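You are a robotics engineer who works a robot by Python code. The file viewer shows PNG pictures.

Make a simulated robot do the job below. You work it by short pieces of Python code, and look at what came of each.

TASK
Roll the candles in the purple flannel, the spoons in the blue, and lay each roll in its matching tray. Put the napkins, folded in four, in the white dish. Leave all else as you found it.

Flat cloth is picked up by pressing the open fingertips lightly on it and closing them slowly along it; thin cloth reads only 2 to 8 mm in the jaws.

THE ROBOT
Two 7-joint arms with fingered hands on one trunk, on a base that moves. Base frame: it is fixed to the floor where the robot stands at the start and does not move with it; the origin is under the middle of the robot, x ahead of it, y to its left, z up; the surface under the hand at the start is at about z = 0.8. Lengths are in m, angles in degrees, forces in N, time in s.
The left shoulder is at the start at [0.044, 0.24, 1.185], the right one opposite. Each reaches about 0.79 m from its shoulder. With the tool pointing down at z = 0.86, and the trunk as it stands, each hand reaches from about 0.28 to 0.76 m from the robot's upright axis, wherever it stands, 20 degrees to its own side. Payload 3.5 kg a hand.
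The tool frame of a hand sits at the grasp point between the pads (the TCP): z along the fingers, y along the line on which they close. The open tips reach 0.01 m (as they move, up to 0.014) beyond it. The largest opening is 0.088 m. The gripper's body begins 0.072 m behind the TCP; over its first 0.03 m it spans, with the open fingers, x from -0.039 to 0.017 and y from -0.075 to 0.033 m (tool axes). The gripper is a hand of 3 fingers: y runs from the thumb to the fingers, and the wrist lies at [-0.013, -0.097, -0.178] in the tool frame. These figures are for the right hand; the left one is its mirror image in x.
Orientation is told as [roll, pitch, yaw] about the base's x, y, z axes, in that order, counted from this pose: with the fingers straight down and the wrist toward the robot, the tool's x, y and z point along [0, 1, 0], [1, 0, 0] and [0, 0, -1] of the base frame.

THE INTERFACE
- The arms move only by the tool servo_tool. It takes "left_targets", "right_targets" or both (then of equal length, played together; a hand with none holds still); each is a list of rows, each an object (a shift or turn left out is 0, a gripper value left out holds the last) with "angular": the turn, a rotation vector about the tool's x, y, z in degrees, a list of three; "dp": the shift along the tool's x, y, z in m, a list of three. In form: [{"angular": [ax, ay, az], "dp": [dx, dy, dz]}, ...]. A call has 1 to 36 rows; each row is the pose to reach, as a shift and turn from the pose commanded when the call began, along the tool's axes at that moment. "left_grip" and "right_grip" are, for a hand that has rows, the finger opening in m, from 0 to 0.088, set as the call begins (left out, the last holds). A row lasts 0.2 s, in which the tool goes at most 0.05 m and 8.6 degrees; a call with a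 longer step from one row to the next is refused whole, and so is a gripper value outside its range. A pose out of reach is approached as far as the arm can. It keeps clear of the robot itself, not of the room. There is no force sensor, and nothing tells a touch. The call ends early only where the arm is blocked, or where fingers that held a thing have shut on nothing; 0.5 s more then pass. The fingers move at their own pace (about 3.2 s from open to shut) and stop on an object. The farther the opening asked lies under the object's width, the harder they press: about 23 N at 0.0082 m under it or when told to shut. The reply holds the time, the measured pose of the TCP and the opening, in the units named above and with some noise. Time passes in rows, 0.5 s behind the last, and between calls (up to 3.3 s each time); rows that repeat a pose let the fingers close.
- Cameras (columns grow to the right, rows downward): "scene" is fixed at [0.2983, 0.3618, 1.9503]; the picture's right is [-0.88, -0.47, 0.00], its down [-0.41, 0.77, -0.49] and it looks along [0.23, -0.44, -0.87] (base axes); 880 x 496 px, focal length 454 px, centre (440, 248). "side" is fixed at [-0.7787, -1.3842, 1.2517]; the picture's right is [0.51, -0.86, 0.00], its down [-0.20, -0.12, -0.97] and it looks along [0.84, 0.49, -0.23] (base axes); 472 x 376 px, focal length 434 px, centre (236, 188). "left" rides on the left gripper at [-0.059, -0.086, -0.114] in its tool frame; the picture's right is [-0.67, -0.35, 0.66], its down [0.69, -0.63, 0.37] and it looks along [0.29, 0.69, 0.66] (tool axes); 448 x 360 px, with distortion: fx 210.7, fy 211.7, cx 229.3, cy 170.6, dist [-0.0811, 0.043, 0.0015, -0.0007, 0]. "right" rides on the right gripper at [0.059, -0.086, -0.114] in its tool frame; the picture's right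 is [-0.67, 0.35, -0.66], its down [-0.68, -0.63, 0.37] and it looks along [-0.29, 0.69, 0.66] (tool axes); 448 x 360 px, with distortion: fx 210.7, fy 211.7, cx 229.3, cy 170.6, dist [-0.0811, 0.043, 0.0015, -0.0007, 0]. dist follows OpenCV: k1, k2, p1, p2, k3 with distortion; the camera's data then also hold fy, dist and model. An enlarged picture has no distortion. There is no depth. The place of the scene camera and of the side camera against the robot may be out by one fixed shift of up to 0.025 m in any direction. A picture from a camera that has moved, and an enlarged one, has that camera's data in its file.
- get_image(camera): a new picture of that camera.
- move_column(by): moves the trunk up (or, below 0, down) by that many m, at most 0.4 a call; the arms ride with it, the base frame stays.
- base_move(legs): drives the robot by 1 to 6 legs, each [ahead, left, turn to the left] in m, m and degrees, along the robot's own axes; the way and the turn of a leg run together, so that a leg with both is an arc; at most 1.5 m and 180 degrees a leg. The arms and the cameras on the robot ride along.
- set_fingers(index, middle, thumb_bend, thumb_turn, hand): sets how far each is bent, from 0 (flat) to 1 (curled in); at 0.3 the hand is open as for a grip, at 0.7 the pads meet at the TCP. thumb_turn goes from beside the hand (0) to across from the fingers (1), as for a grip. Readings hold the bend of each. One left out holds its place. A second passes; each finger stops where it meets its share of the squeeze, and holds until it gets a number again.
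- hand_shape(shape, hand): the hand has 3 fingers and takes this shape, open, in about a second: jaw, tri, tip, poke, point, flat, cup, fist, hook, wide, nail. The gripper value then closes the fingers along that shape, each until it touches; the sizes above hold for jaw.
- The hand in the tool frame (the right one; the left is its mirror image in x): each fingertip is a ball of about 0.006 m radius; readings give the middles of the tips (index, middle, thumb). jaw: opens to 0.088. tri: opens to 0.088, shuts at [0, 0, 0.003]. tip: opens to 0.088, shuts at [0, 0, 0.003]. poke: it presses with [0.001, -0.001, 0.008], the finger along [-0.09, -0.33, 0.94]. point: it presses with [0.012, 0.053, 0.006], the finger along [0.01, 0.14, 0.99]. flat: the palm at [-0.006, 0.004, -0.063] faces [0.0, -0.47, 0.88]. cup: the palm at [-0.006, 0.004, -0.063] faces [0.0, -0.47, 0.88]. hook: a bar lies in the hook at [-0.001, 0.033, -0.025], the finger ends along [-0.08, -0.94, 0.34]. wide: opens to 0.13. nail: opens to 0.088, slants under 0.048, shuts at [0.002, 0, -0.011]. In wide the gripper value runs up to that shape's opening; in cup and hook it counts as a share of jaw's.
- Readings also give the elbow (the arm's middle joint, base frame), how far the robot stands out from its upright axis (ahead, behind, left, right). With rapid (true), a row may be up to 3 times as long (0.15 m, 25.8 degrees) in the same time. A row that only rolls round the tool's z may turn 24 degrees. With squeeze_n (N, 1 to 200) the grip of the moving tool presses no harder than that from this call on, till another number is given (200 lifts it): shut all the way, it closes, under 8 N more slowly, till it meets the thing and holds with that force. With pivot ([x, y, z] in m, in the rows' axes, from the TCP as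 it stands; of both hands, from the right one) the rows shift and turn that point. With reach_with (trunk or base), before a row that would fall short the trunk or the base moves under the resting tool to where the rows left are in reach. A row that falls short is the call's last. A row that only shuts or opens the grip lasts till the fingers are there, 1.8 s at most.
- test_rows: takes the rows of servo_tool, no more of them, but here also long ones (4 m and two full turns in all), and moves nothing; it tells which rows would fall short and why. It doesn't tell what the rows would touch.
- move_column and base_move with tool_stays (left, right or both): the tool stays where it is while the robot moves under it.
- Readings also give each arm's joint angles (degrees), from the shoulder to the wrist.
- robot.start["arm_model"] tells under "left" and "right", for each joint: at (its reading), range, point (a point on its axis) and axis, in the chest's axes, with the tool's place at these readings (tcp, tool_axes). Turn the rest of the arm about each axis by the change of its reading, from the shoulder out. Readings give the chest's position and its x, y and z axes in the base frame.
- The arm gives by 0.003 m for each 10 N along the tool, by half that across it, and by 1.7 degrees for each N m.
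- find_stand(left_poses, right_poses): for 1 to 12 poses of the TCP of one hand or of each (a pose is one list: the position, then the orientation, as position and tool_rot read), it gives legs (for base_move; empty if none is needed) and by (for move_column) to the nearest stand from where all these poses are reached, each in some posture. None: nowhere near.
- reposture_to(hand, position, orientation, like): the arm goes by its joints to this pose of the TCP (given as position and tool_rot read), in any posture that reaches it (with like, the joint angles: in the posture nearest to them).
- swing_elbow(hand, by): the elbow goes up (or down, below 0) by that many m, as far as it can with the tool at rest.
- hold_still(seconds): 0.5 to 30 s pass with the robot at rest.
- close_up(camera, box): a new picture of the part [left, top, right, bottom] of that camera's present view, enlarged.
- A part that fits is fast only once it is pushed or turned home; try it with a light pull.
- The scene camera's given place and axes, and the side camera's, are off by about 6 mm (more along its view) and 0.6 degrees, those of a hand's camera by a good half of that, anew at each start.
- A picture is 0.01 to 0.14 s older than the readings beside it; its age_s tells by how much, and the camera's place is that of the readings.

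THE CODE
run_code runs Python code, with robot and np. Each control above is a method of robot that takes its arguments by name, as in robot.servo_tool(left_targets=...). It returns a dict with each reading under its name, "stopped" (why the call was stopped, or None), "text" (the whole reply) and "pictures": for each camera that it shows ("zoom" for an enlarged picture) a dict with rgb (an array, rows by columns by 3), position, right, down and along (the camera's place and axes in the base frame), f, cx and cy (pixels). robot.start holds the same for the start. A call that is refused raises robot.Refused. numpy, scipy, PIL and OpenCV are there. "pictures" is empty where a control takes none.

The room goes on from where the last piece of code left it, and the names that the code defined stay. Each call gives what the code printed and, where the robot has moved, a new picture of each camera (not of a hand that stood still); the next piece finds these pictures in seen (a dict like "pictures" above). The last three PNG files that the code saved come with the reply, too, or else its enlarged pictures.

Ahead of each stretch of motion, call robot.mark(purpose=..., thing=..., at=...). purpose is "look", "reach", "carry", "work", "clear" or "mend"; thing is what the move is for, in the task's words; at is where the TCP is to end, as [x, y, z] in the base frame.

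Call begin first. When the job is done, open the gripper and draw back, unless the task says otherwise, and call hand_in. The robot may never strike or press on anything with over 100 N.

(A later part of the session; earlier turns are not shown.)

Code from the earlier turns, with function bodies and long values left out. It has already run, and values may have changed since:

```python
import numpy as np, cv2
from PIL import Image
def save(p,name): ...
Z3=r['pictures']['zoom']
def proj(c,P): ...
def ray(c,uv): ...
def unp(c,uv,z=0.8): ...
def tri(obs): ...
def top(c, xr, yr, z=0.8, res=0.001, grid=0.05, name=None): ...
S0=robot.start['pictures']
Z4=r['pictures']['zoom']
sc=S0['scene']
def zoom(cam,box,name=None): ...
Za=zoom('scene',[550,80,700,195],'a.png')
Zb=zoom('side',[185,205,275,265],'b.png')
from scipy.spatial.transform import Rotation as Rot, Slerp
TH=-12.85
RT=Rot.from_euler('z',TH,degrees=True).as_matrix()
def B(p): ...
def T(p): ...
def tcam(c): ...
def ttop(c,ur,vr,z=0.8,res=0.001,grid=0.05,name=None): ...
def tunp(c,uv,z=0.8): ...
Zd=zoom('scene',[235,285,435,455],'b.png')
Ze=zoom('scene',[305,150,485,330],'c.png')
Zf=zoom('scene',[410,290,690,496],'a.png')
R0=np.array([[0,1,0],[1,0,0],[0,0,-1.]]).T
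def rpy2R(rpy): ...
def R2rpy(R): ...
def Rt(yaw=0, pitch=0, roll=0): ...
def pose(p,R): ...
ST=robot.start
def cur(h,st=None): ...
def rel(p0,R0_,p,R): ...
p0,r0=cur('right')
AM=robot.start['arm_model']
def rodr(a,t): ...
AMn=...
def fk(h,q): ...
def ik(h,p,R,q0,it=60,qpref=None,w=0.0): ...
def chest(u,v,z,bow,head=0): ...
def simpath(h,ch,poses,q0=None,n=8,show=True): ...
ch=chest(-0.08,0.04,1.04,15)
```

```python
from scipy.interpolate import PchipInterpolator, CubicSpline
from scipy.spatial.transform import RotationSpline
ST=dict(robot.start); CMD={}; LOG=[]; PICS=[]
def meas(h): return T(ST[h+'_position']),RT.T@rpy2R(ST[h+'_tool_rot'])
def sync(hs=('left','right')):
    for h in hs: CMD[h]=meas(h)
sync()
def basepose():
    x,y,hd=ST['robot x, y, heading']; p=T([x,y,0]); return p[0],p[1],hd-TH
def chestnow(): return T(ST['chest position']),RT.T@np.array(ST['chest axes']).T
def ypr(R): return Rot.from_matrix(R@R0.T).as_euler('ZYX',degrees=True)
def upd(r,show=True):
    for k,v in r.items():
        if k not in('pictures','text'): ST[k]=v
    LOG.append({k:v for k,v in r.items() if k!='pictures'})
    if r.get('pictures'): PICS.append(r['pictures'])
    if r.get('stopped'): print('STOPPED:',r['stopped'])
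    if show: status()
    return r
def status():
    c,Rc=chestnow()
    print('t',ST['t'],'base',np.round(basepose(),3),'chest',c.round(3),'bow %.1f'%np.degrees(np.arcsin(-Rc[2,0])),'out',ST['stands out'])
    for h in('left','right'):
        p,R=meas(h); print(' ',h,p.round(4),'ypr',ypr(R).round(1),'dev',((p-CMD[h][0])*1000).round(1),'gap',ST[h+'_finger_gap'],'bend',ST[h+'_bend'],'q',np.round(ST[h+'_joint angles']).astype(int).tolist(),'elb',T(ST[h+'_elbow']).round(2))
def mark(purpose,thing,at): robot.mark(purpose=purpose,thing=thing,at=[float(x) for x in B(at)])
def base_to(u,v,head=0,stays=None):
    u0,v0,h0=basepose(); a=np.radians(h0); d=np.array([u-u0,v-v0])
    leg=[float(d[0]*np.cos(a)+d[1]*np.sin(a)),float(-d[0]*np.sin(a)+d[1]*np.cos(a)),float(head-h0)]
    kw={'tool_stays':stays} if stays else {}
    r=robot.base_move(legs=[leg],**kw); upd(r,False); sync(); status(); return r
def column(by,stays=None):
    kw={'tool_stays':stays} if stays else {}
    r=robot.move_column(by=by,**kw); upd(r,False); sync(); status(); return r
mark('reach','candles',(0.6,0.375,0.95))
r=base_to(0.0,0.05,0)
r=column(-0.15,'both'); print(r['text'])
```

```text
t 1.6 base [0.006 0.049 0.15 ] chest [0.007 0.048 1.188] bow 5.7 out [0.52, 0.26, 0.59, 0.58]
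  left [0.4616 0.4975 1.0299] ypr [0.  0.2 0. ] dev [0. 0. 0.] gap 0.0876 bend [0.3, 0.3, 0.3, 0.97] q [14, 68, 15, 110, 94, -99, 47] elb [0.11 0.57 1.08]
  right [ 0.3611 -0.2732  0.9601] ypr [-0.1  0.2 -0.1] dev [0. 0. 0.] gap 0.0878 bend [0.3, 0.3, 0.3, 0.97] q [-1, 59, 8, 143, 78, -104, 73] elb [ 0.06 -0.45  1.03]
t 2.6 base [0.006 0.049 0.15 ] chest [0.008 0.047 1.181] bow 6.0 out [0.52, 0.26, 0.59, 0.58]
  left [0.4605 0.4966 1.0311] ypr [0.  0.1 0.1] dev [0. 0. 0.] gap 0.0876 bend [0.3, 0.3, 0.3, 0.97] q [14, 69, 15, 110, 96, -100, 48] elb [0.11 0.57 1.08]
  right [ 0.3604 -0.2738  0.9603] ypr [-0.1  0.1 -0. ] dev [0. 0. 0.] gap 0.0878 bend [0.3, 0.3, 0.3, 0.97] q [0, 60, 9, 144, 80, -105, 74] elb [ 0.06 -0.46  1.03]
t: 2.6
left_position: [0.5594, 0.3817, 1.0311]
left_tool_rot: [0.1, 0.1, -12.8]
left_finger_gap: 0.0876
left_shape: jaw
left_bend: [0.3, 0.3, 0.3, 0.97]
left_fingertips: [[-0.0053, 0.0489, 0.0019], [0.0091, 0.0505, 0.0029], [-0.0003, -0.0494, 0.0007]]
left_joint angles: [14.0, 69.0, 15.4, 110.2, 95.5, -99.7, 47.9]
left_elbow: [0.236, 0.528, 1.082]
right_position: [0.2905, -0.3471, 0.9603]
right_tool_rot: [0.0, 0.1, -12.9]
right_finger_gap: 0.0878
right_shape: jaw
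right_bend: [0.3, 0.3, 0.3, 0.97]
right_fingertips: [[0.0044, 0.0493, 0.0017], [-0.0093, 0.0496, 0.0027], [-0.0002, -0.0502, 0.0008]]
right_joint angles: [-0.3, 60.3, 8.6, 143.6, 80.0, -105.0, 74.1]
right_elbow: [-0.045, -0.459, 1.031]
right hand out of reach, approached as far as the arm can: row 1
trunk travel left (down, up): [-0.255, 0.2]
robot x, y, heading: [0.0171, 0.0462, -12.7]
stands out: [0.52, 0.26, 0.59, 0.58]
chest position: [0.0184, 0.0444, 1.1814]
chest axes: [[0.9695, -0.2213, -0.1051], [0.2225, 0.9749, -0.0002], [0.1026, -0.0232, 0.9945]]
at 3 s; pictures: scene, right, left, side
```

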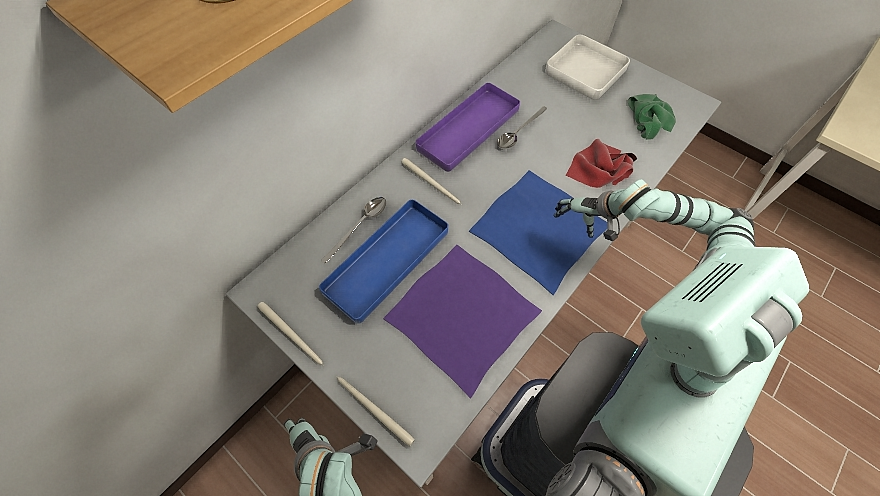

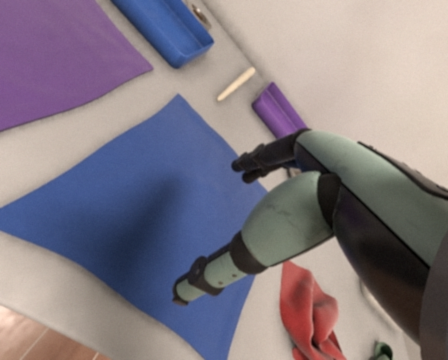

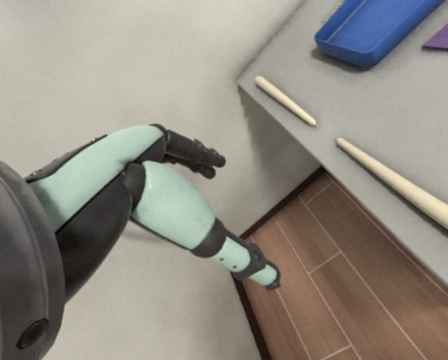

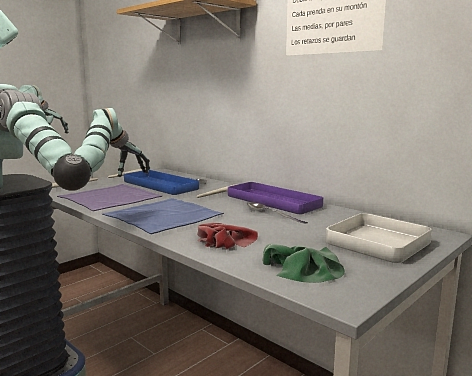

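```python
def plan(paths,vmax=0.04,wmax=7.5,n=None,ease=True,times=None):
    # paths: {hand:[(p,R),...]} equal counts; returns {hand:[(p,R) per row]}
    hs=list(paths); K=len(paths[hs[0]])
    full={h:[CMD[h]]+[(np.array(p,float),R) for p,R in paths[h]] for h in hs}
    seg=np.array([max(max(np.linalg.norm(full[h][i+1][0]-full[h][i][0])/vmax,np.degrees(Rot.from_matrix(full[h][i+1][1]@full[h][i][1].T).magnitude())/wmax) for h in hs) for i in range(K)])
    seg=np.maximum(seg,0.3)
    if times is not None: seg=np.array(times,float)
    t=np.r_[0,np.cumsum(seg)]
    N=n or max(1,int(np.ceil(t[-1]+(1 if ease else 0)-1e-6)))
    while True:
        w=np.ones(N)
        if ease and N>=4: w[0]=0.55; w[-1]=0.45
        s=np.cumsum(w)/w.sum()*t[-1]; s[-1]=t[-1]
        out={}; ok=True
        for h in hs:
            P=PchipInterpolator(t,np.array([p for p,R in full[h]]))(s)
            Rs=Slerp(t,Rot.from_matrix([R for p,R in full[h]]))(s).as_matrix()
            out[h]=list(zip(P,Rs)); pr=CMD[h]
            for p,R in out[h]:
                if np.linalg.norm(p-pr[0])>0.0495 or np.degrees(Rot.from_matrix(R@pr[1].T).magnitude())>8.5: ok=False
                pr=(p,R)
        if ok: return out
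        N+=1
def run(rows,grip=None,test=False,show=True,**kw):
    hs=list(rows); N=len(rows[hs[0]]); r=None
    for a in range(0,N,36):
        args={h+'_targets':[rel(*CMD[h],p,R) for p,R in rows[h][a:a+36]] for h in hs}
        if test:
            r=robot.test_rows(**args); print('TEST',N,'rows:',r['text'].split('\n')[0] if 'every row' in r['text'] else r['text']); return r
        if grip is not None and a==0:
            for h in hs:
                g=grip.get(h) if isinstance(grip,dict) else grip
                if g is not None: args[h+'_grip']=float(g)
        r=robot.servo_tool(**args,**kw)
        for h in hs: CMD[h]=rows[h][min(a+36,N)-1]
        upd(r,False)
        extra=[l for l in r['text'].split('\n') if ':' not in l[:32] or 'reach' in l or 'short' in l or 'block' in l]
        if extra: print('NOTE',extra)
        if r.get('stopped') or any('reach' in l for l in extra):
            sync(hs); break
    if show: status()
    return r
def go(left=None,right=None,grip=None,test=False,show=True,vmax=0.04,wmax=7.5,n=None,ease=True,times=None,hold=0,**kw):
    paths={h:p for h,p in(('left',left),('right',right)) if p is not None}
    rows=plan(paths,vmax,wmax,n,ease,times)
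    for h in rows: rows[h]+= [rows[h][-1]]*hold
    return run(rows,grip,test,show,**kw)
L=[((0.53,0.42,1.02),Rt(45,0,-12)),((0.60,0.375,0.99),Rt(90,0,-30))]
Rr=[((0.50,-0.26,0.98),Rt(-45,0,12)),((0.62,-0.245,0.99),Rt(-90,0,30))]
go(L,Rr,test=True)
simpath('left',chestnow(),L,ST['left_joint angles']); simpath('right',chestnow(),Rr,ST['right_joint angles'])
```

```text
TEST 14 rows: every row is in reach
left [0.53 0.42 1.02] q [  38.   64.  -15.  111.   80. -118.  119.] err 0.000 0.0 worst 0.000 elbow [0.2  0.53 1.09] wrist [0.43 0.39 1.19]
left [0.6   0.375 0.99 ] q [  47.   33.  -18.   94.   56. -145.  170.] err 0.000 0.0 worst 0.000 elbow [0.28 0.41 1.01] wrist [0.5  0.28 1.14]
right [ 0.5  -0.26  0.98] q [  35.   52.  -17.  120.   77. -132.  133.] err 0.000 0.0 worst 0.000 elbow [ 0.21 -0.41  1.03] wrist [ 0.4  -0.23  1.15]
right [ 0.62  -0.245  0.99 ] q [  52.   28.  -20.   88.   52. -144.  171.] err 0.000 0.0 worst 0.000 elbow [ 0.3  -0.28  1.02] wrist [ 0.52 -0.15  1.14]
at 3 s; pictures: scene, side
```

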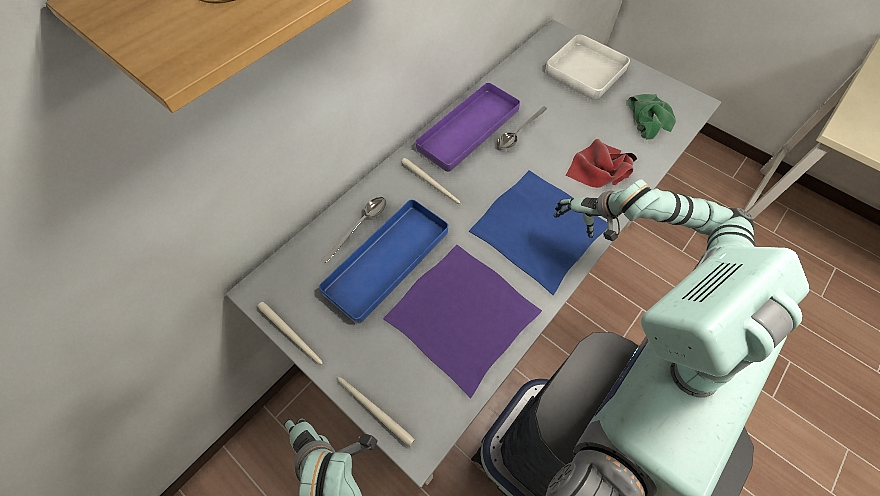

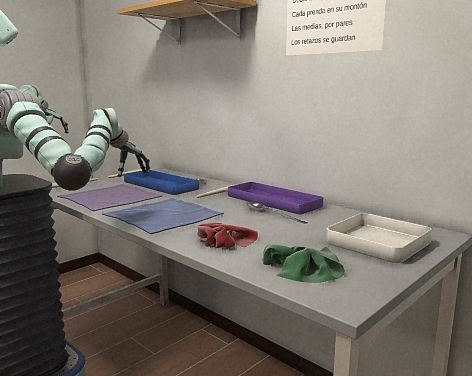

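```python
ch=chest(0.13,0.05,0.99,15)
for yaw,roll in [(-90,0),(-90,-15),(-90,-30),(90,0),(90,15),(90,30)]:
    print(yaw,roll)
    q=simpath('right',chestnow(),[((0.50,-0.26,0.98),Rt(yaw/2,0,-roll/2)),((0.62,-0.245,0.99),Rt(yaw,0,-roll))],ST['right_joint angles'],show=False)
    simpath('right',ch,[((0.82,-0.245,0.815),Rt(yaw,0,-roll))],q)
for z in (0.81,):
  for yaw,roll in [(-90,30),(90,-30),(90,-15),(-90,15)]:
    print(yaw,roll,robot.find_stand(right_poses=[pose((0.82,-0.245,0.815),Rt(yaw,0,roll))],left_poses=[pose((0.78,0.375,0.815),Rt(-yaw,0,-roll))])['text'])
```

```text
-90 0
right [ 0.82  -0.245  0.815] q [ 104.   28.  -88.   20.  104. -111.  139.] err 0.014 4.1 worst 0.014 elbow [ 0.49 -0.19  1.  ] wrist [ 0.78 -0.15  0.99]
-90 -15
right [ 0.82  -0.245  0.815] q [  88.   28.  -30.   40.   53. -124.  149.] err 0.000 0.0 worst 0.000 elbow [ 0.49 -0.22  0.94] wrist [ 0.76 -0.15  0.98]
-90 -30
right [ 0.82  -0.245  0.815] q [  76.   31.  -26.   62.   45. -123.  158.] err 0.000 0.0 worst 0.000 elbow [ 0.47 -0.26  0.89] wrist [ 0.72 -0.15  0.96]
90 0
right [ 0.82  -0.245  0.815] q [  97.   35.   36.    4.   53. -112.  -65.] err 0.050 9.1 worst 0.050 elbow [ 0.48 -0.27  1.01] wrist [ 0.76 -0.35  0.99]
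90 15
right [ 0.82  -0.245  0.815] q [ 93.  41. -40.  16. 128. -99. -73.] err 0.013 3.7 worst 0.013 elbow [ 0.48 -0.27  0.99] wrist [ 0.76 -0.33  0.99]
90 30
right [ 0.82  -0.245  0.815] q [ 78.  39.  -6.  38. 103. -98. -73.] err 0.000 0.0 worst 0.000 elbow [ 0.46 -0.3   0.92] wrist [ 0.74 -0.34  0.98]
-90 30 legs: [[0.15, 0.0, 0.0]]
by: -0.1
90 -30 legs: [[0.15, 0.0, 0.0]]
by: -0.1
90 -15 legs: None
by: None
-90 15 legs: [[0.15, 0.0, 0.0]]
by: -0.1
at 3 s; pictures: scene, side
```

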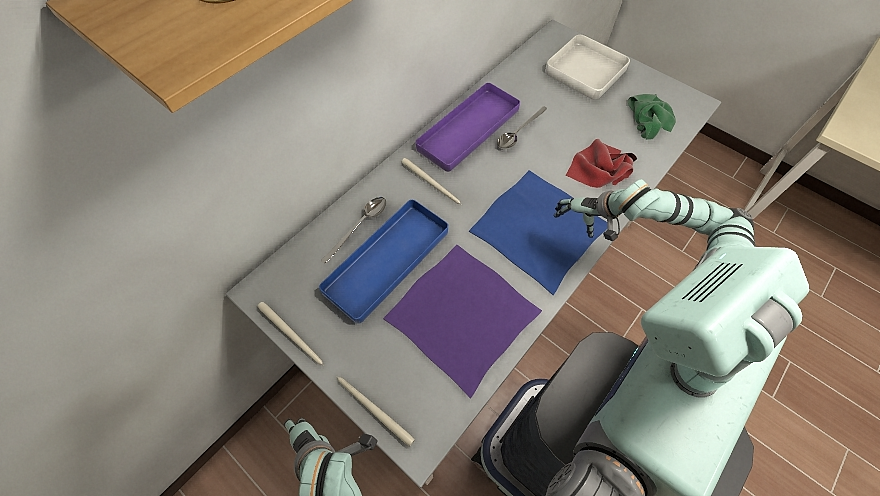

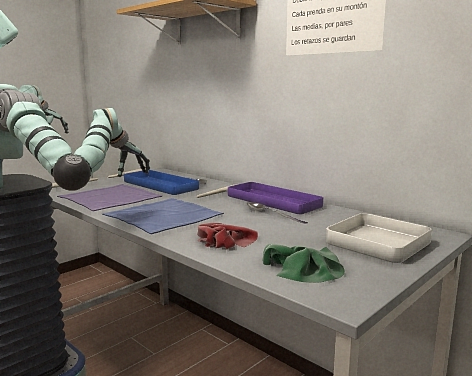

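```python
mark('reach','candles',(0.62,-0.245,0.96))
L=[((0.60,0.40,0.98),Rt(60,0,-18))]
Rr=[((0.60,-0.25,0.96),Rt(-60,0,18))]
go(L,Rr,grip=0.045)
r=column(-0.18,'both'); print(ST['trunk travel left (down, up)'],ST['left_fingertips'],ST['right_fingertips'])
```

```text
NOTE ["left joints allow a turn about the tool's z of: [180.0, -30.0]", "right joints allow a turn about the tool's z of: [30.0, -320.0]"]
t 5.6 base [0.006 0.049 0.15 ] chest [0.011 0.047 1.178] bow 6.3 out [0.62, 0.26, 0.5, 0.46]
  left [0.6003 0.4    0.9806] ypr [ 60.    0.  -17.9] dev [0.3 0.  0.6] gap 0.0445 bend [0.49, 0.5, 0.5, 1.0] q [45, 47, -18, 96, 62, -120, 129] elb [0.25 0.47 1.04]
  right [ 0.6003 -0.2504  0.9593] ypr [-59.8   0.   18. ] dev [ 0.3 -0.4 -0.7] gap 0.0447 bend [0.49, 0.49, 0.5, 1.0] q [45, 37, -18, 97, 56, -126, 132] elb [ 0.27 -0.33  1.01]
t 7.5 base [0.006 0.049 0.15 ] chest [0.038 0.047 1.103] bow 11.4 out [0.62, 0.26, 0.51, 0.43]
  left [0.599  0.4002 0.982 ] ypr [ 60.   -0.1 -18. ] dev [0. 0. 0.] gap 0.0445 bend [0.49, 0.5, 0.5, 1.0] q [53, 51, -10, 104, 82, -143, 140] elb [0.29 0.48 0.98]
  right [ 0.6006 -0.2504  0.96  ] ypr [-59.8   0.   18.1] dev [0. 0. 0.] gap 0.0447 bend [0.49, 0.49, 0.5, 1.0] q [53, 33, -5, 106, 74, -156, 143] elb [ 0.31 -0.31  0.93]
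[-0.182, 0.272] [[-0.0051, 0.0283, 0.0038], [0.009, 0.0281, 0.0024], [0.0006, -0.029, 0.0017]] [[0.0056, 0.0278, 0.005], [-0.0086, 0.0289, 0.0035], [0.0001, -0.0295, 0.002]]
at 7 s; pictures: scene, right, left, side
```

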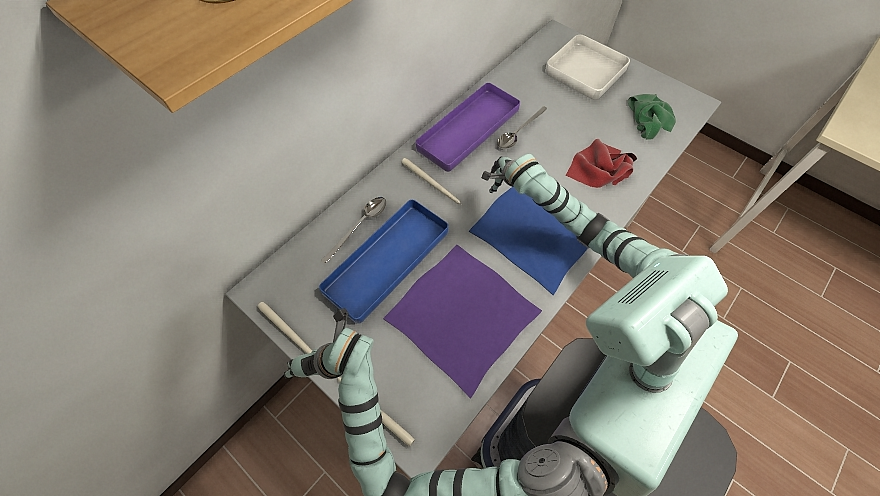

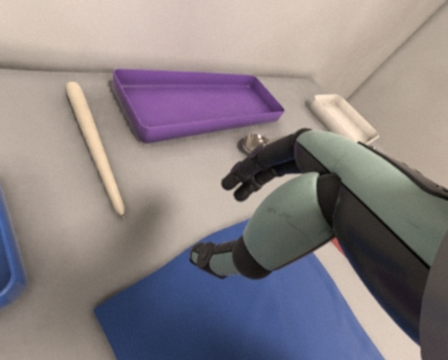

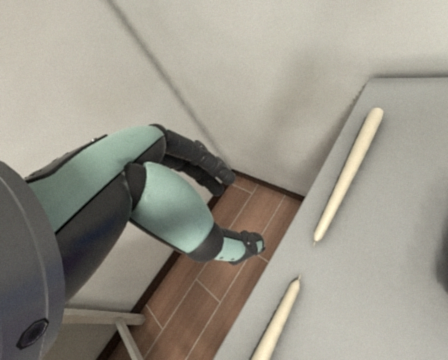

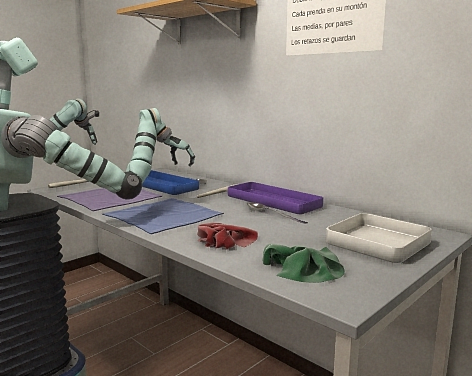

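```python
print([l for l in LOG[-1]['text'].split('\n') if 'reach' in l or 'allow' in l], LOG[-1]['stopped'])
V1=dict(seen)
for k in ('left','right'):
    im=V1[k]['rgb']; 
ims=[ttop(V1['right'],(0.55,1.0),(-0.45,-0.1),res=0.0007,z=0.8),ttop(V1['left'],(0.55,1.0),(0.15,0.5),res=0.0007,z=0.8)]
Image.fromarray(np.hstack(ims)).save('a.png')
Zr=zoom('right',[30,60,230,240],'b.png'); Zl=zoom('left',[250,70,448,300],'c.png')
```

```text
['right hand out of reach, approached as far as the arm can: row 1'] None
at 7 s; pictures: a.png, b.png, c.png
```

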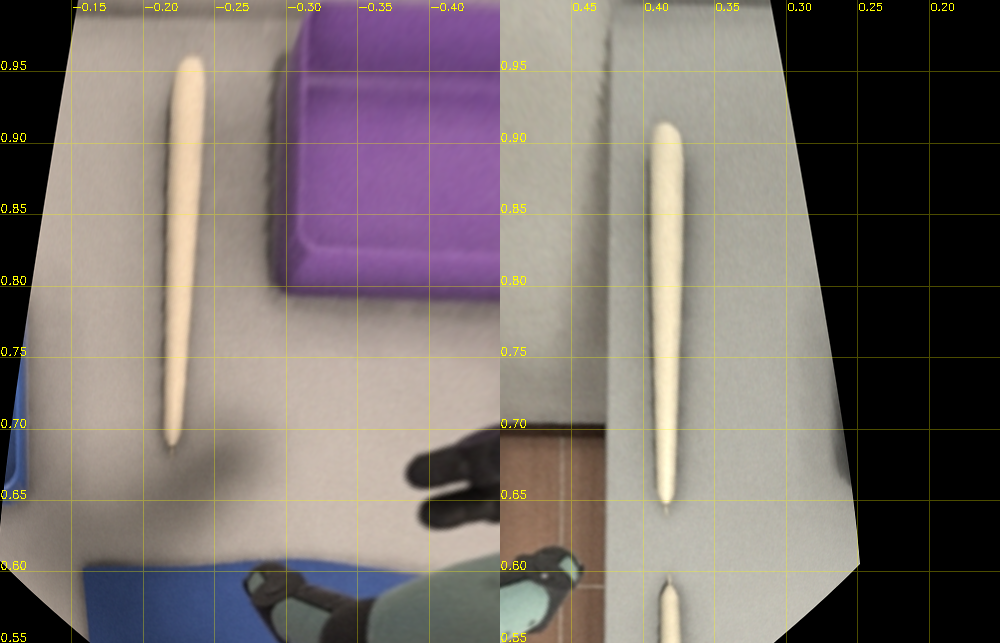

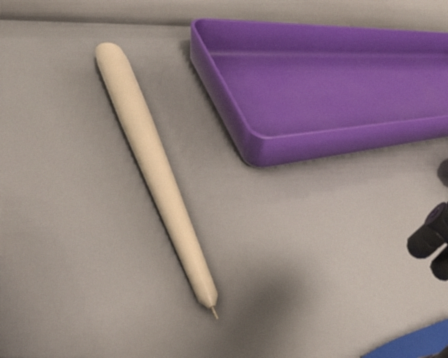

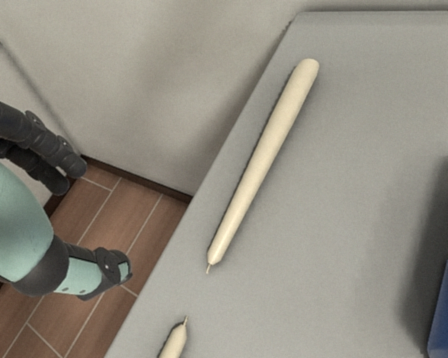

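```python
print([list(p.keys()) for p in PICS])
def montage(items,half=10,sc_=8,cols=6,name='a.png'):
    tiles=[]
    for lab,c,uv in items:
        u,v=int(round(uv[0])),int(round(uv[1]))
        im=cv2.copyMakeBorder(c['rgb'],half+40,half+40,half+40,half+40,cv2.BORDER_CONSTANT)[v+40:v+40+2*half,u+40:u+40+2*half]
        im=cv2.resize(im,None,fx=sc_,fy=sc_,interpolation=cv2.INTER_CUBIC)
        x=int(round((uv[0]-u+half)*sc_)); y=int(round((uv[1]-v+half)*sc_))
        for d in ((1,0),(-1,0),(0,1),(0,-1)): cv2.line(im,(x+3*d[0],y+3*d[1]),(x+8*d[0],y+8*d[1]),(255,255,0),1)
        cv2.putText(im,'%s %.1f,%.1f'%(lab,uv[0],uv[1]),(2,12),0,0.38,(0,255,0),1); im[:,-1]=0; im[-1]=0; tiles.append(im)
    while len(tiles)%cols: tiles.append(np.zeros_like(tiles[0]))
    Image.fromarray(np.vstack([np.hstack(tiles[i:i+cols]) for i in range(0,len(tiles),cols)])).save(name)
RA,RB,RC=S0['right'],PICS[0]['right'],V1['right']; LA,LB,LC=S0['left'],PICS[0]['left'],V1['left']
Zs1=zoom('scene',[370,230,560,405]); Zs2=zoom('scene',[390,140,560,260])
obs=[('bFL','right',RA,(198,139)),('bFL','right',RB,(179,94)),('bFL','right',RC,(94,311)),('bFL','scene',Ze,(644,224)),
('pFR','right',RA,(177,113)),('pFR','right',RB,(153,69)),('pFR','scene',Ze,(611,261)),
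('bFR','right',RA,(288,266)),('bFR','scene',Ze,(809,56)),('bFR','side',Zb,(203,72)),
('w3','right',Zr,(217,318)),('w3','scene',Ze,(625,152)),
('w2','left',Zl,(207,274)),('w2','scene',Zd,(409,237)),('w1','left',Zl,(186,316)),('w1','scene',Zd,(442,266)),
('tFL','left',LA,(268,27)),('tFL','left',LB,(237,86)),('tFL','left',Zl,(295,12)),('tFL','scene',Zd,(119,30)),
('pFL','left',LB,(421,48)),('pFL','scene',Ze,(407,465)),('tNR','scene',Za,(855,95)),('tNR','side',Z3,(321,339)),
('bNL','scene',Ze,(877,400)),('bNL','side',Z4,(146,244)),('pNR','scene',Ze,(845,443)),('pNR','side',Z4,(124,237)),('pNL','scene',Zd,(835,331)),('pNL','side',Z4,(40,201))]
montage([(o[0]+o[1][0],o[2],o[3]) for o in obs])
```

```text
[]
Traceback (most recent call last):
  File "code14", line 14, in <module>
    RA,RB,RC=S0['right'],PICS[0]['right'],V1['right']; LA,LB,LC=S0['left'],PICS[0]['left'],V1['left']
                         ~~~~^^^
IndexError: list index out of range
at 7 s; pictures: none, as the robot has not moved
```

```python
RA,RC=S0['right'],V1['right']; LA,LC=S0['left'],V1['left']
ST1=dict(ST)
Zrh=zoom('scene',[460,135,540,215]); Zlh=zoom('scene',[265,300,365,400]); Zsh=zoom('side',[50,85,210,185])
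obs=[('bFL','right',RA,(198,139)),('bFL','right',RC,(94,311)),('bFL','scene',Ze,(644,224)),
('pFR','right',RA,(177,113)),('pFR','scene',Ze,(611,261)),
('bFR','right',RA,(288,266)),('bFR','scene',Ze,(809,56)),('bFR','side',Zb,(203,72)),
('w3','right',Zr,(217,318)),('w3','scene',Ze,(625,152)),
('w2','left',Zl,(207,274)),('w2','scene',Zd,(409,237)),('w1','left',Zl,(186,316)),('w1','scene',Zd,(442,266)),
('tFL','left',LA,(268,27)),('tFL','left',Zl,(295,12)),('tFL','scene',Zd,(119,30)),
('tNR','scene',Za,(855,95)),('tNR','side',Z3,(321,339)),
('bNL','scene',Ze,(877,400)),('bNL','side',Z4,(146,244)),('pNR','scene',Ze,(845,443)),('pNR','side',Z4,(124,237)),('pNL','scene',Zd,(835,331)),('pNL','side',Z4,(40,201))]
montage([(o[0]+o[1][0],o[2],o[3]) for o in obs],cols=7)
def tips(h,st=None):
    st=st or ST; p,R=cur(h,st); return p+np.array(st[h+'_fingertips'])@R.T
def drawtips(c,hs,st=None,k=1):
    im=cv2.resize(c['rgb'],None,fx=k,fy=k,interpolation=cv2.INTER_CUBIC)
    for h in hs:
        for P in tips(h,st):
            uv=proj(c,P)*k; rad=0.006*c['f']*k/((P-c['position'])@c['along'])
            cv2.circle(im,(int(uv[0]*8),int(uv[1]*8)),int(rad*8),(255,255,0),1,cv2.LINE_AA,3)
    return im
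Image.fromarray(np.hstack([drawtips(RC,['right'],k=3)[400:950,400:1000],drawtips(LC,['left'],k=3)[400:950,400:1000]])).save('b.png')
Image.fromarray(np.hstack([drawtips(Zrh,['right'])[:,200:680],drawtips(Zlh,['left'])[:,200:680],cv2.copyMakeBorder(drawtips(Zsh,['left','right']),0,120,0,0,0)])).save('c.png')
```

```text
at 7 s; pictures: a.png, b.png, c.png
```

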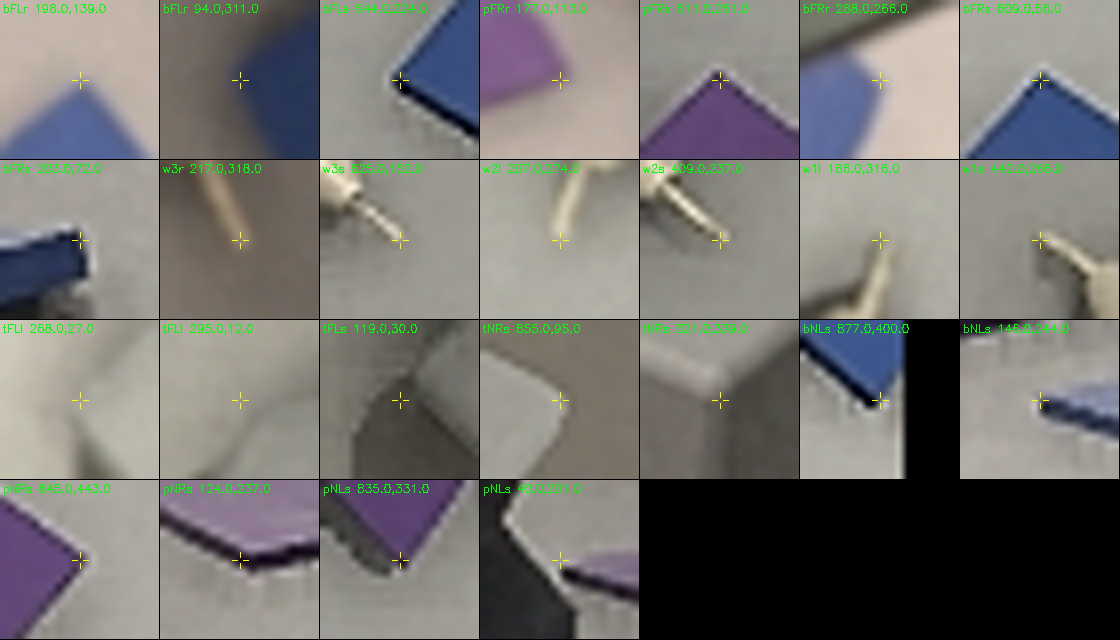

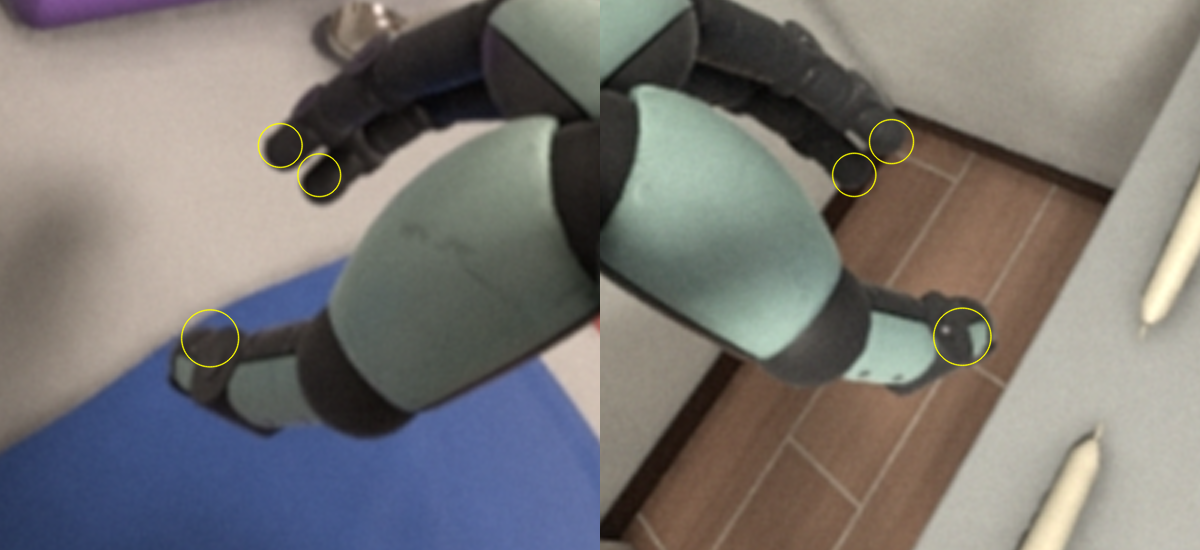

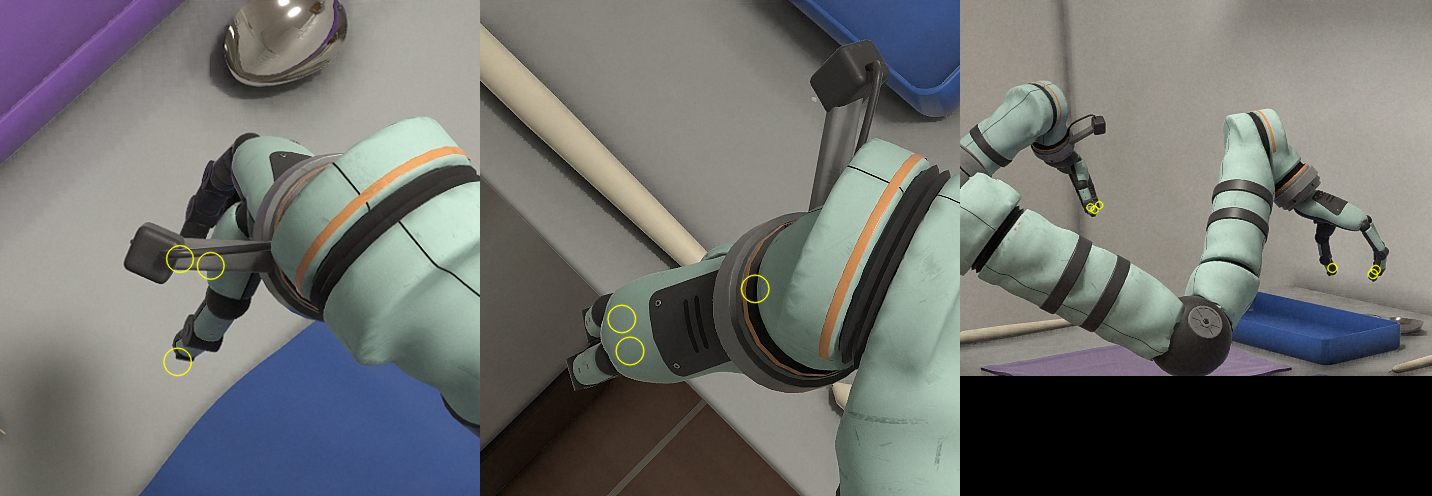

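```python
from scipy.optimize import least_squares
OBS=[('bFL','right',RA,(198.1,139.5)),('bFL','right',RC,(93.5,310.6)),('bFL','scene',Ze,(643.7,223.6)),
('pFR','right',RA,(178.7,112.6)),('pFR','scene',Ze,(611,260)),
('bFR','right',RA,(288.6,266.3)),('bFR','scene',Ze,(809.2,55)),('bFR','side',Zb,(203.3,70.8)),
('w3','right',Zr,(217.3,318.5)),('w3','scene',Ze,(625,151.8)),
('w2','left',Zl,(207,274)),('w2','scene',Zd,(409.6,236.8)),('w1','left',Zl,(186.5,316.2)),('w1','scene',Zd,(442,265.2)),
('tFL','left',LA,(267.5,27)),('tFL','left',Zl,(297,12.5)),('tFL','scene',Zd,(120.5,27)),
('tNR','scene',Za,(856.3,95.5)),('tNR','side',Z3,(321.3,337)),
('bNL','scene',Ze,(877,400.5)),('bNL','side',Z4,(146,243.3)),('pNR','scene',Ze,(846.3,442.6)),('pNR','side',Z4,(125.3,236.3)),('pNL','scene',Zd,(835.3,332)),('pNL','side',Z4,(40,201.5))]
HGT={'b':0.004,'p':0.004,'w':0.006,'t':-0.001}
KNOWN=[('right',RC,tips('right',ST1)[0],((400+283)/3,(400+150)/3),1.0),('right',RC,tips('right',ST1)[1],((400+322)/3,(400+183)/3),1.0),
('left',LC,tips('left',ST1)[0],((400+887-600)/3,(400+131)/3),1.0),('left',LC,tips('left',ST1)[1],((400+853-600)/3,(400+171)/3),1.0),
('scene',Zrh,tips('right',ST1)[2],(200+190,345),10),('side',Zsh,tips('right',ST1)[2],(1332-960,268),2.5),('side',Zsh,tips('left',ST1)[2],(1092-960,208),3)]
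CAMS=['scene','side','left','right']; CAL={k:np.zeros(6) for k in CAMS}
def fix(c,name,x=None):
    x=CAL[name] if x is None else x
    A=np.array([c['right'],c['down'],c['along']]).T
    A2=A@Rot.from_rotvec(x[3:]).as_matrix(); d=dict(c); d['position']=c['position']+A@x[:3]; d['right'],d['down'],d['along']=A2.T; return d
def ba():
    global ZT
    names=sorted({o[0] for o in OBS}); P0=[]
    for n in names:
        o=[o for o in OBS if o[0]==n][0]; P0.append(unp(o[2],o[3],0.804))
    def f(x):
        cal={k:x[6*i:6*i+6] for i,k in enumerate(CAMS)}; zt=x[24]; P=x[25:].reshape(-1,3); r=[]
        for n,cn,c,uv in OBS:
            s=(0.5 if cn in('left','right') else 0.3)*max(1,c['f']/{'scene':454,'side':434}.get(cn,211))**0.7*(3 if n[0]=='t' else 1)
            r+=list((proj(fix(c,cn,cal[cn]),P[names.index(n)])-uv)/s)
        for cn,c,X,uv,s in KNOWN: r+=list((proj(fix(c,cn,cal[cn]),X)-uv)/s)
        for n,p in zip(names,P):
            if n[0] in HGT: r.append((p[2]-zt-HGT[n[0]])/0.001)
        for k in CAMS: r+=list(cal[k][:3]/(0.003 if k in('left','right') else 0.013))+list(cal[k][3:]/np.radians(0.3 if k in('left','right') else 0.5))
        r.append((zt-0.8)/0.02); return np.array(r)
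    s=least_squares(f,np.r_[np.zeros(24),0.8,np.ravel(P0)],x_scale=0.01); x=s.x
    C=np.linalg.inv(s.jac.T@s.jac)
    for i,k in enumerate(CAMS): CAL[k]=x[6*i:6*i+6]; print(k,(CAL[k][:3]*1000).round(1),np.degrees(CAL[k][3:]).round(2))
    ZT=x[24]; print('table',ZT.round(4),'+-',np.sqrt(C[24,24]).round(4),'cost',s.cost)
    for n,p in zip(names,x[25:].reshape(-1,3)): print(n,T(p).round(4))
ba()
```

```text
scene [-14.7   5.5   8.9] [-0.02  0.39  0.39]
side [ -3.1 -10.2  11.6] [-0.25  0.08  0.19]
left [0.8 1.5 1.4] [-0.2  -0.13  0.11]
right [-0.9 -0.7  6.8] [0.22 0.09 0.16]
table 0.8012 +- 0.0016 cost 12.666655525153969
bFL [ 0.6053 -0.1627  0.8054]
bFR [ 0.6019 -0.4657  0.8059]
bNL [ 0.3035 -0.1514  0.805 ]
pFR [ 0.6043 -0.1056  0.8055]
pNL [0.3074 0.208  0.805 ]
pNR [ 0.3016 -0.0947  0.805 ]
tFL [0.9887 0.4215 0.8002]
tNR [ 0.2587 -1.1671  0.7998]
w1 [0.5959 0.3808 0.8073]
w2 [0.6349 0.3815 0.8068]
w3 [ 0.6793 -0.2222  0.8069]
at 7 s; pictures: none, as the robot has not moved
```

```python
from scipy import ndimage as ndi
def zoom(cam,box,name=None):
    r=robot.close_up(camera=cam,box=[int(round(x)) for x in box]); p=fix(r['pictures']['zoom'],cam)
    if name: save(p,name)
    return p
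def view(cam): return fix(robot.get_image(camera=cam)['pictures'][cam],cam)
def zat(cam,p,half=0.15,name=None):
    c=view(cam); P=B(p); uv=proj(c,P); s=half*c['f']/((P-c['position'])@c['along']); H,W=c['rgb'].shape[:2]
    sx=min(W/2,s*W/H); sy=min(H/2,s); x=np.clip(uv[0],sx,W-sx); y=np.clip(uv[1],sy,H-sy)
    return zoom(cam,[x-sx,y-sy,x+sx,y+sy],name)
def candle_axis(c,ur,vr,z=0.809):
    im=ttop(c,ur,vr,z=z,res=0.0005,grid=0).astype(float)
    s=im[...,0]-im[...,2]+0.3*im.mean(-1); bg=np.median(s); m=s>bg+0.5*(np.percentile(s,99.5)-bg)
    lab,n=ndi.label(m); k=np.argmax(np.bincount(lab.ravel())[1:])+1; I,J=np.nonzero(lab==k)
    P=np.c_[ur[1]-I*0.0005,vr[1]-J*0.0005]; c0=P.mean(0); w,V=np.linalg.eigh(np.cov(P.T)); d=V[:,1]*np.sign(V[np.argmax(abs(V[:,1])),1]); t=(P-c0)@d
    return c0.round(4),round(np.degrees(np.arctan2(d[1],d[0])),1),(c0+d*t.min()).round(4),(c0+d*t.max()).round(4)
print('c3',candle_axis(fix(Zr,'right'),(0.66,0.97),(-0.27,-0.18))); print('c3',candle_axis(fix(Ze,'scene'),(0.66,0.97),(-0.27,-0.18)))
print('c2',candle_axis(fix(Zl,'left'),(0.62,0.93),(0.34,0.41))); print('c2',candle_axis(fix(Zd,'scene'),(0.62,0.93),(0.34,0.41)))
print('c1',candle_axis(fix(Zd,'scene'),(0.31,0.61),(0.34,0.41)))
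ttop(fix(sc,'scene'),(0.22,1.02),(-1.22,0.46),res=0.00125,grid=0.1,name='a.png')
for ch in (chest(0.08,0.047,1.103,11.4),chest(0.12,0.047,1.03,17),chest(0.14,0.047,1.0,19)):
    for roll in (25,35):
        simpath('right',ch,[((0.82,-0.232,0.815),Rt(-92,0,roll))],ST['right_joint angles'])
        simpath('left',ch,[((0.78,0.381,0.815),Rt(90,0,-roll))],ST['left_joint angles'])
```

```text
c3 (array([ 0.8335, -0.2302]), np.float64(-2.8), array([ 0.6885, -0.223 ]), array([ 0.9481, -0.2359]))
c3 (array([ 0.8265, -0.2322]), np.float64(-3.6), array([ 0.6875, -0.2235]), array([ 0.9362, -0.2392]))
c2 (array([0.783 , 0.3811]), np.float64(-0.2), array([0.6435, 0.3816]), array([0.898 , 0.3807]))
c2 (array([0.7792, 0.3794]), np.float64(-0.9), array([0.636 , 0.3816]), array([0.8915, 0.3778]))
c1 (array([0.4545, 0.3744]), np.float64(1.8), array([0.3493, 0.3711]), array([0.5941, 0.3788]))
right [ 0.82  -0.232  0.815] q [ 85.  19. -61.  16.  53. -81. 149.] err 0.015 3.5 worst 0.015 elbow [ 0.43 -0.17  1.04] wrist [ 0.71 -0.14  0.97]
left [0.78  0.381 0.815] q [ 71.  28. -34.  40.  37. -97. 148.] err 0.000 0.0 worst 0.000 elbow [0.41 0.34 0.99] wrist [0.69 0.28 0.97]
right [ 0.82  -0.232  0.815] q [ 84.  14. -41.  11.  26. -74. 153.] err 0.003 0.6 worst 0.003 elbow [ 0.43 -0.16  1.03] wrist [ 0.71 -0.13  0.95]
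left [0.78  0.381 0.815] q [ 64.  30. -32.  53.  29. -94. 155.] err 0.000 0.0 worst 0.000 elbow [0.39 0.37 0.96] wrist [0.67 0.28 0.95]
right [ 0.82  -0.232  0.815] q [  82.   25.  -27.   46.   40. -116.  156.] err 0.000 0.0 worst 0.000 elbow [ 0.47 -0.22  0.94] wrist [ 0.74 -0.13  0.97]
left [0.78  0.381 0.815] q [  70.   36.  -25.   68.   50. -125.  158.] err 0.000 0.0 worst 0.000 elbow [0.43 0.39 0.9 ] wrist [0.69 0.28 0.97]
right [ 0.82  -0.232  0.815] q [  75.   27.  -26.   59.   34. -114.  161.] err 0.000 0.0 worst 0.000 elbow [ 0.45 -0.24  0.91] wrist [ 0.71 -0.13  0.95]
left [0.78  0.381 0.815] q [  64.   37.  -24.   77.   41. -119.  161.] err 0.000 0.0 worst 0.000 elbow [0.42 0.4  0.88] wrist [0.67 0.28 0.95]
right [ 0.82  -0.232  0.815] q [  81.   27.  -22.   59.   45. -130.  160.] err 0.000 0.0 worst 0.000 elbow [ 0.48 -0.24  0.89] wrist [ 0.74 -0.13  0.97]
left [0.78  0.381 0.815] q [  71.   38.  -21.   77.   57. -137.  163.] err 0.000 0.0 worst 0.000 elbow [0.45 0.4  0.87] wrist [0.69 0.28 0.97]
right [ 0.82  -0.232  0.815] q [  75.   29.  -22.   69.   39. -125.  164.] err 0.000 0.0 worst 0.000 elbow [ 0.47 -0.25  0.87] wrist [ 0.71 -0.13  0.95]
left [0.78  0.381 0.815] q [  65.   39.  -20.   85.   48. -129.  164.] err 0.000 0.0 worst 0.000 elbow [0.43 0.41 0.85] wrist [0.67 0.28 0.95]
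at 7 s; pictures: a.png
```

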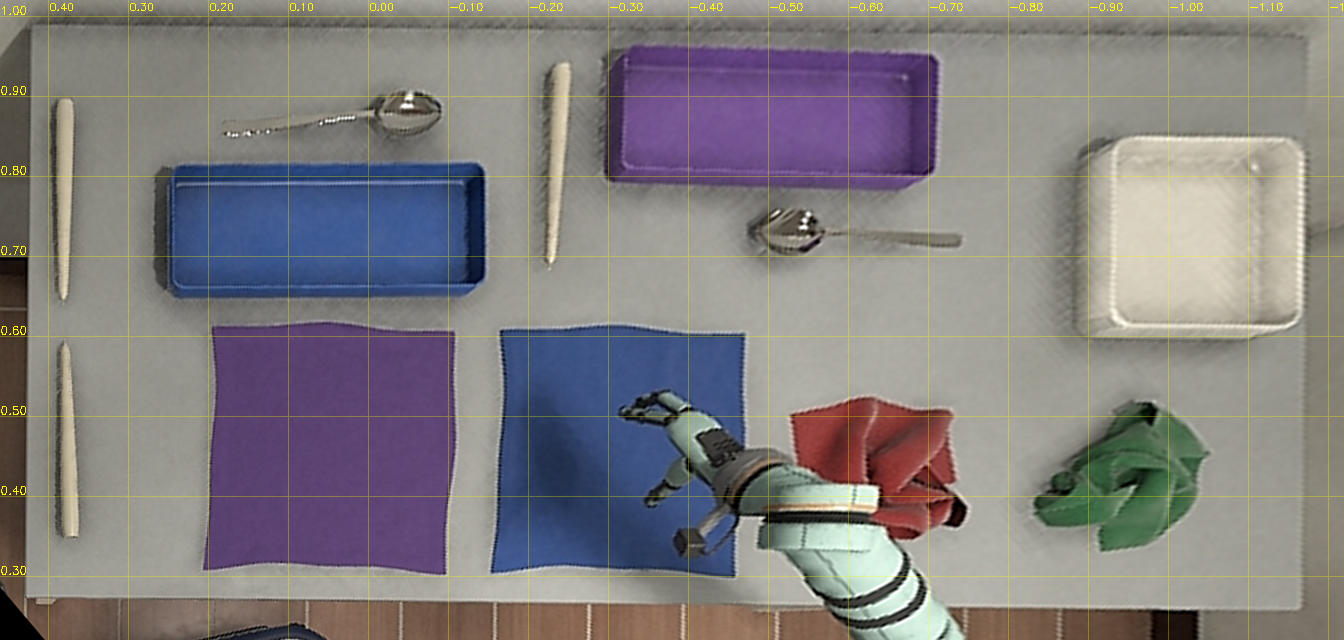

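```python
z1=zoom('scene',[440,310,680,496],'a.png'); z2=zoom('side',[0,160,200,376],'b.png')
im=ttop(view('scene'),(-0.25,0.35),(-0.25,0.35),z=0.83,res=0.001,name='c.png')
```

```text
at 7 s; pictures: a.png, b.png, c.png
```

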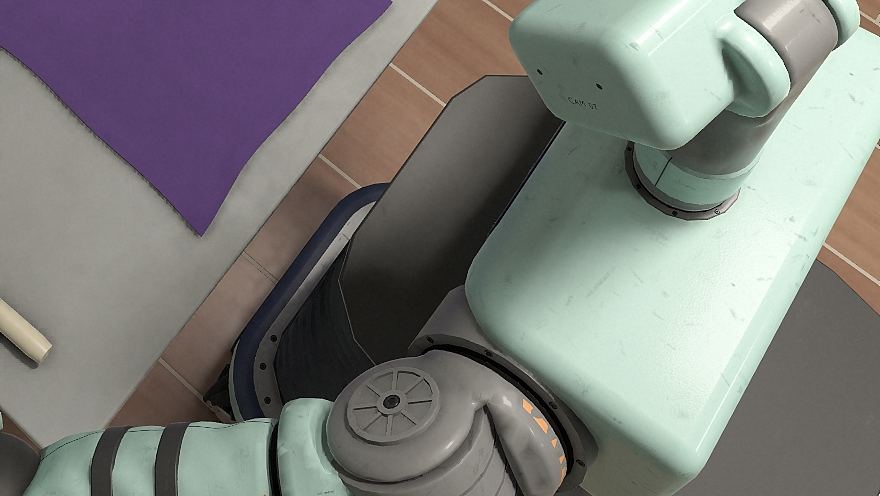

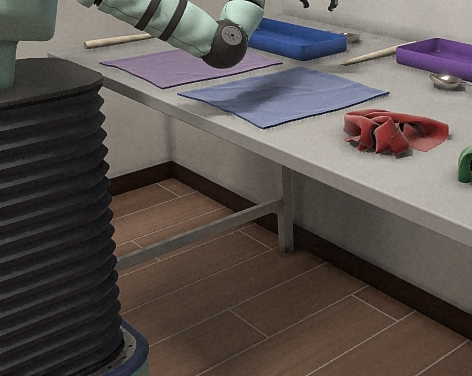

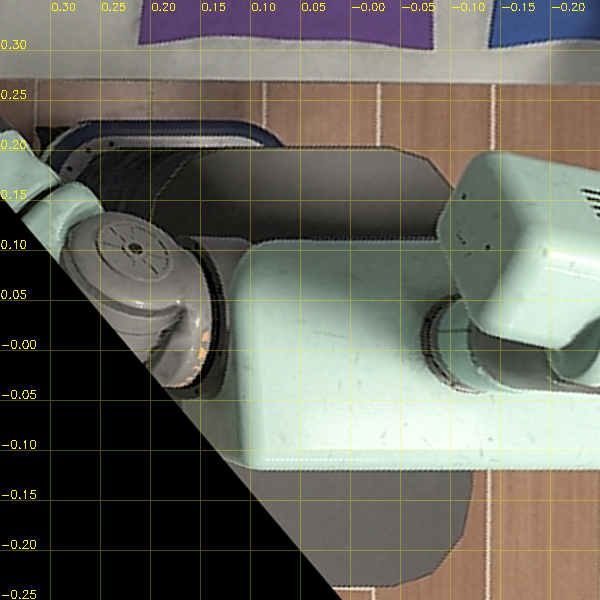

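```python
mark('reach','candles',(0.6,-0.25,0.89))
r=column(-0.07); print([l for l in r['text'].split('\n') if 'reach' in l or 'trunk' in l])
im=ttop(view('scene'),(-0.25,0.35),(-0.25,0.35),z=0.77,res=0.001,name='c.png')
for du in (0,0.02,0.035):
    c,Rc=chestnow(); ch=(c+[du,0,0],Rc)
    simpath('right',ch,[((0.82,-0.23,0.814),Rt(-93,0,22))],ST['right_joint angles'])
    simpath('left',ch,[((0.785,0.381,0.814),Rt(90,0,-20))],ST['left_joint angles'])
```

```text
STOPPED: the arm was blocked; the commanded pose is now the measured one
t 8.7 base [0.006 0.049 0.25 ] chest [0.051 0.05  1.064] bow 14.3 out [0.63, 0.26, 0.55, 0.36]
  left [0.6003 0.4009 0.9307] ypr [ 60.    0.5 -17.8] dev [0. 0. 0.] gap 0.0447 bend [0.49, 0.5, 0.5, 1.0] q [57, 63, -20, 107, 86, -132, 145] elb [0.29 0.51 0.98]
  right [ 0.6024 -0.2493  0.9153] ypr [-59.8   0.2  18.2] dev [0. 0. 0.] gap 0.0447 bend [0.49, 0.49, 0.5, 1.0] q [55, 12, 13, 109, 42, -151, 114] elb [ 0.32 -0.21  0.85]
['trunk travel left (down, up): [-0.147, 0.308]']
right [ 0.82  -0.23   0.814] q [ 95.  24. -86.  20.  79. -80. 149.] err 0.032 7.7 worst 0.032 elbow [ 0.41 -0.18  1.03] wrist [ 0.69 -0.14  0.97]
left [0.785 0.381 0.814] q [ 91.  27. -63.  18.  62. -85. 139.] err 0.011 2.6 worst 0.011 elbow [0.41 0.3  1.02] wrist [0.69 0.29 0.98]
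right [ 0.82  -0.23   0.814] q [ 91.  17. -28.  12.  26. -85. 142.] err 0.020 4.9 worst 0.020 elbow [ 0.43 -0.16  1.02] wrist [ 0.71 -0.14  0.97]
left [0.785 0.381 0.814] q [ 88.  26. -43.  21.  47. -93. 140.] err 0.000 0.0 worst 0.000 elbow [0.43 0.31 1.01] wrist [0.71 0.28 0.98]
right [ 0.82  -0.23   0.814] q [ 89.  17. -24.  16.  25. -91. 143.] err 0.011 2.9 worst 0.011 elbow [ 0.44 -0.17  1.01] wrist [ 0.73 -0.13  0.97]
left [0.785 0.381 0.814] q [  81.   31.  -41.   38.   50. -104.  148.] err 0.000 0.0 worst 0.000 elbow [0.43 0.34 0.99] wrist [0.71 0.28 0.98]
at 9 s; pictures: scene, right, left, side, c.png
```

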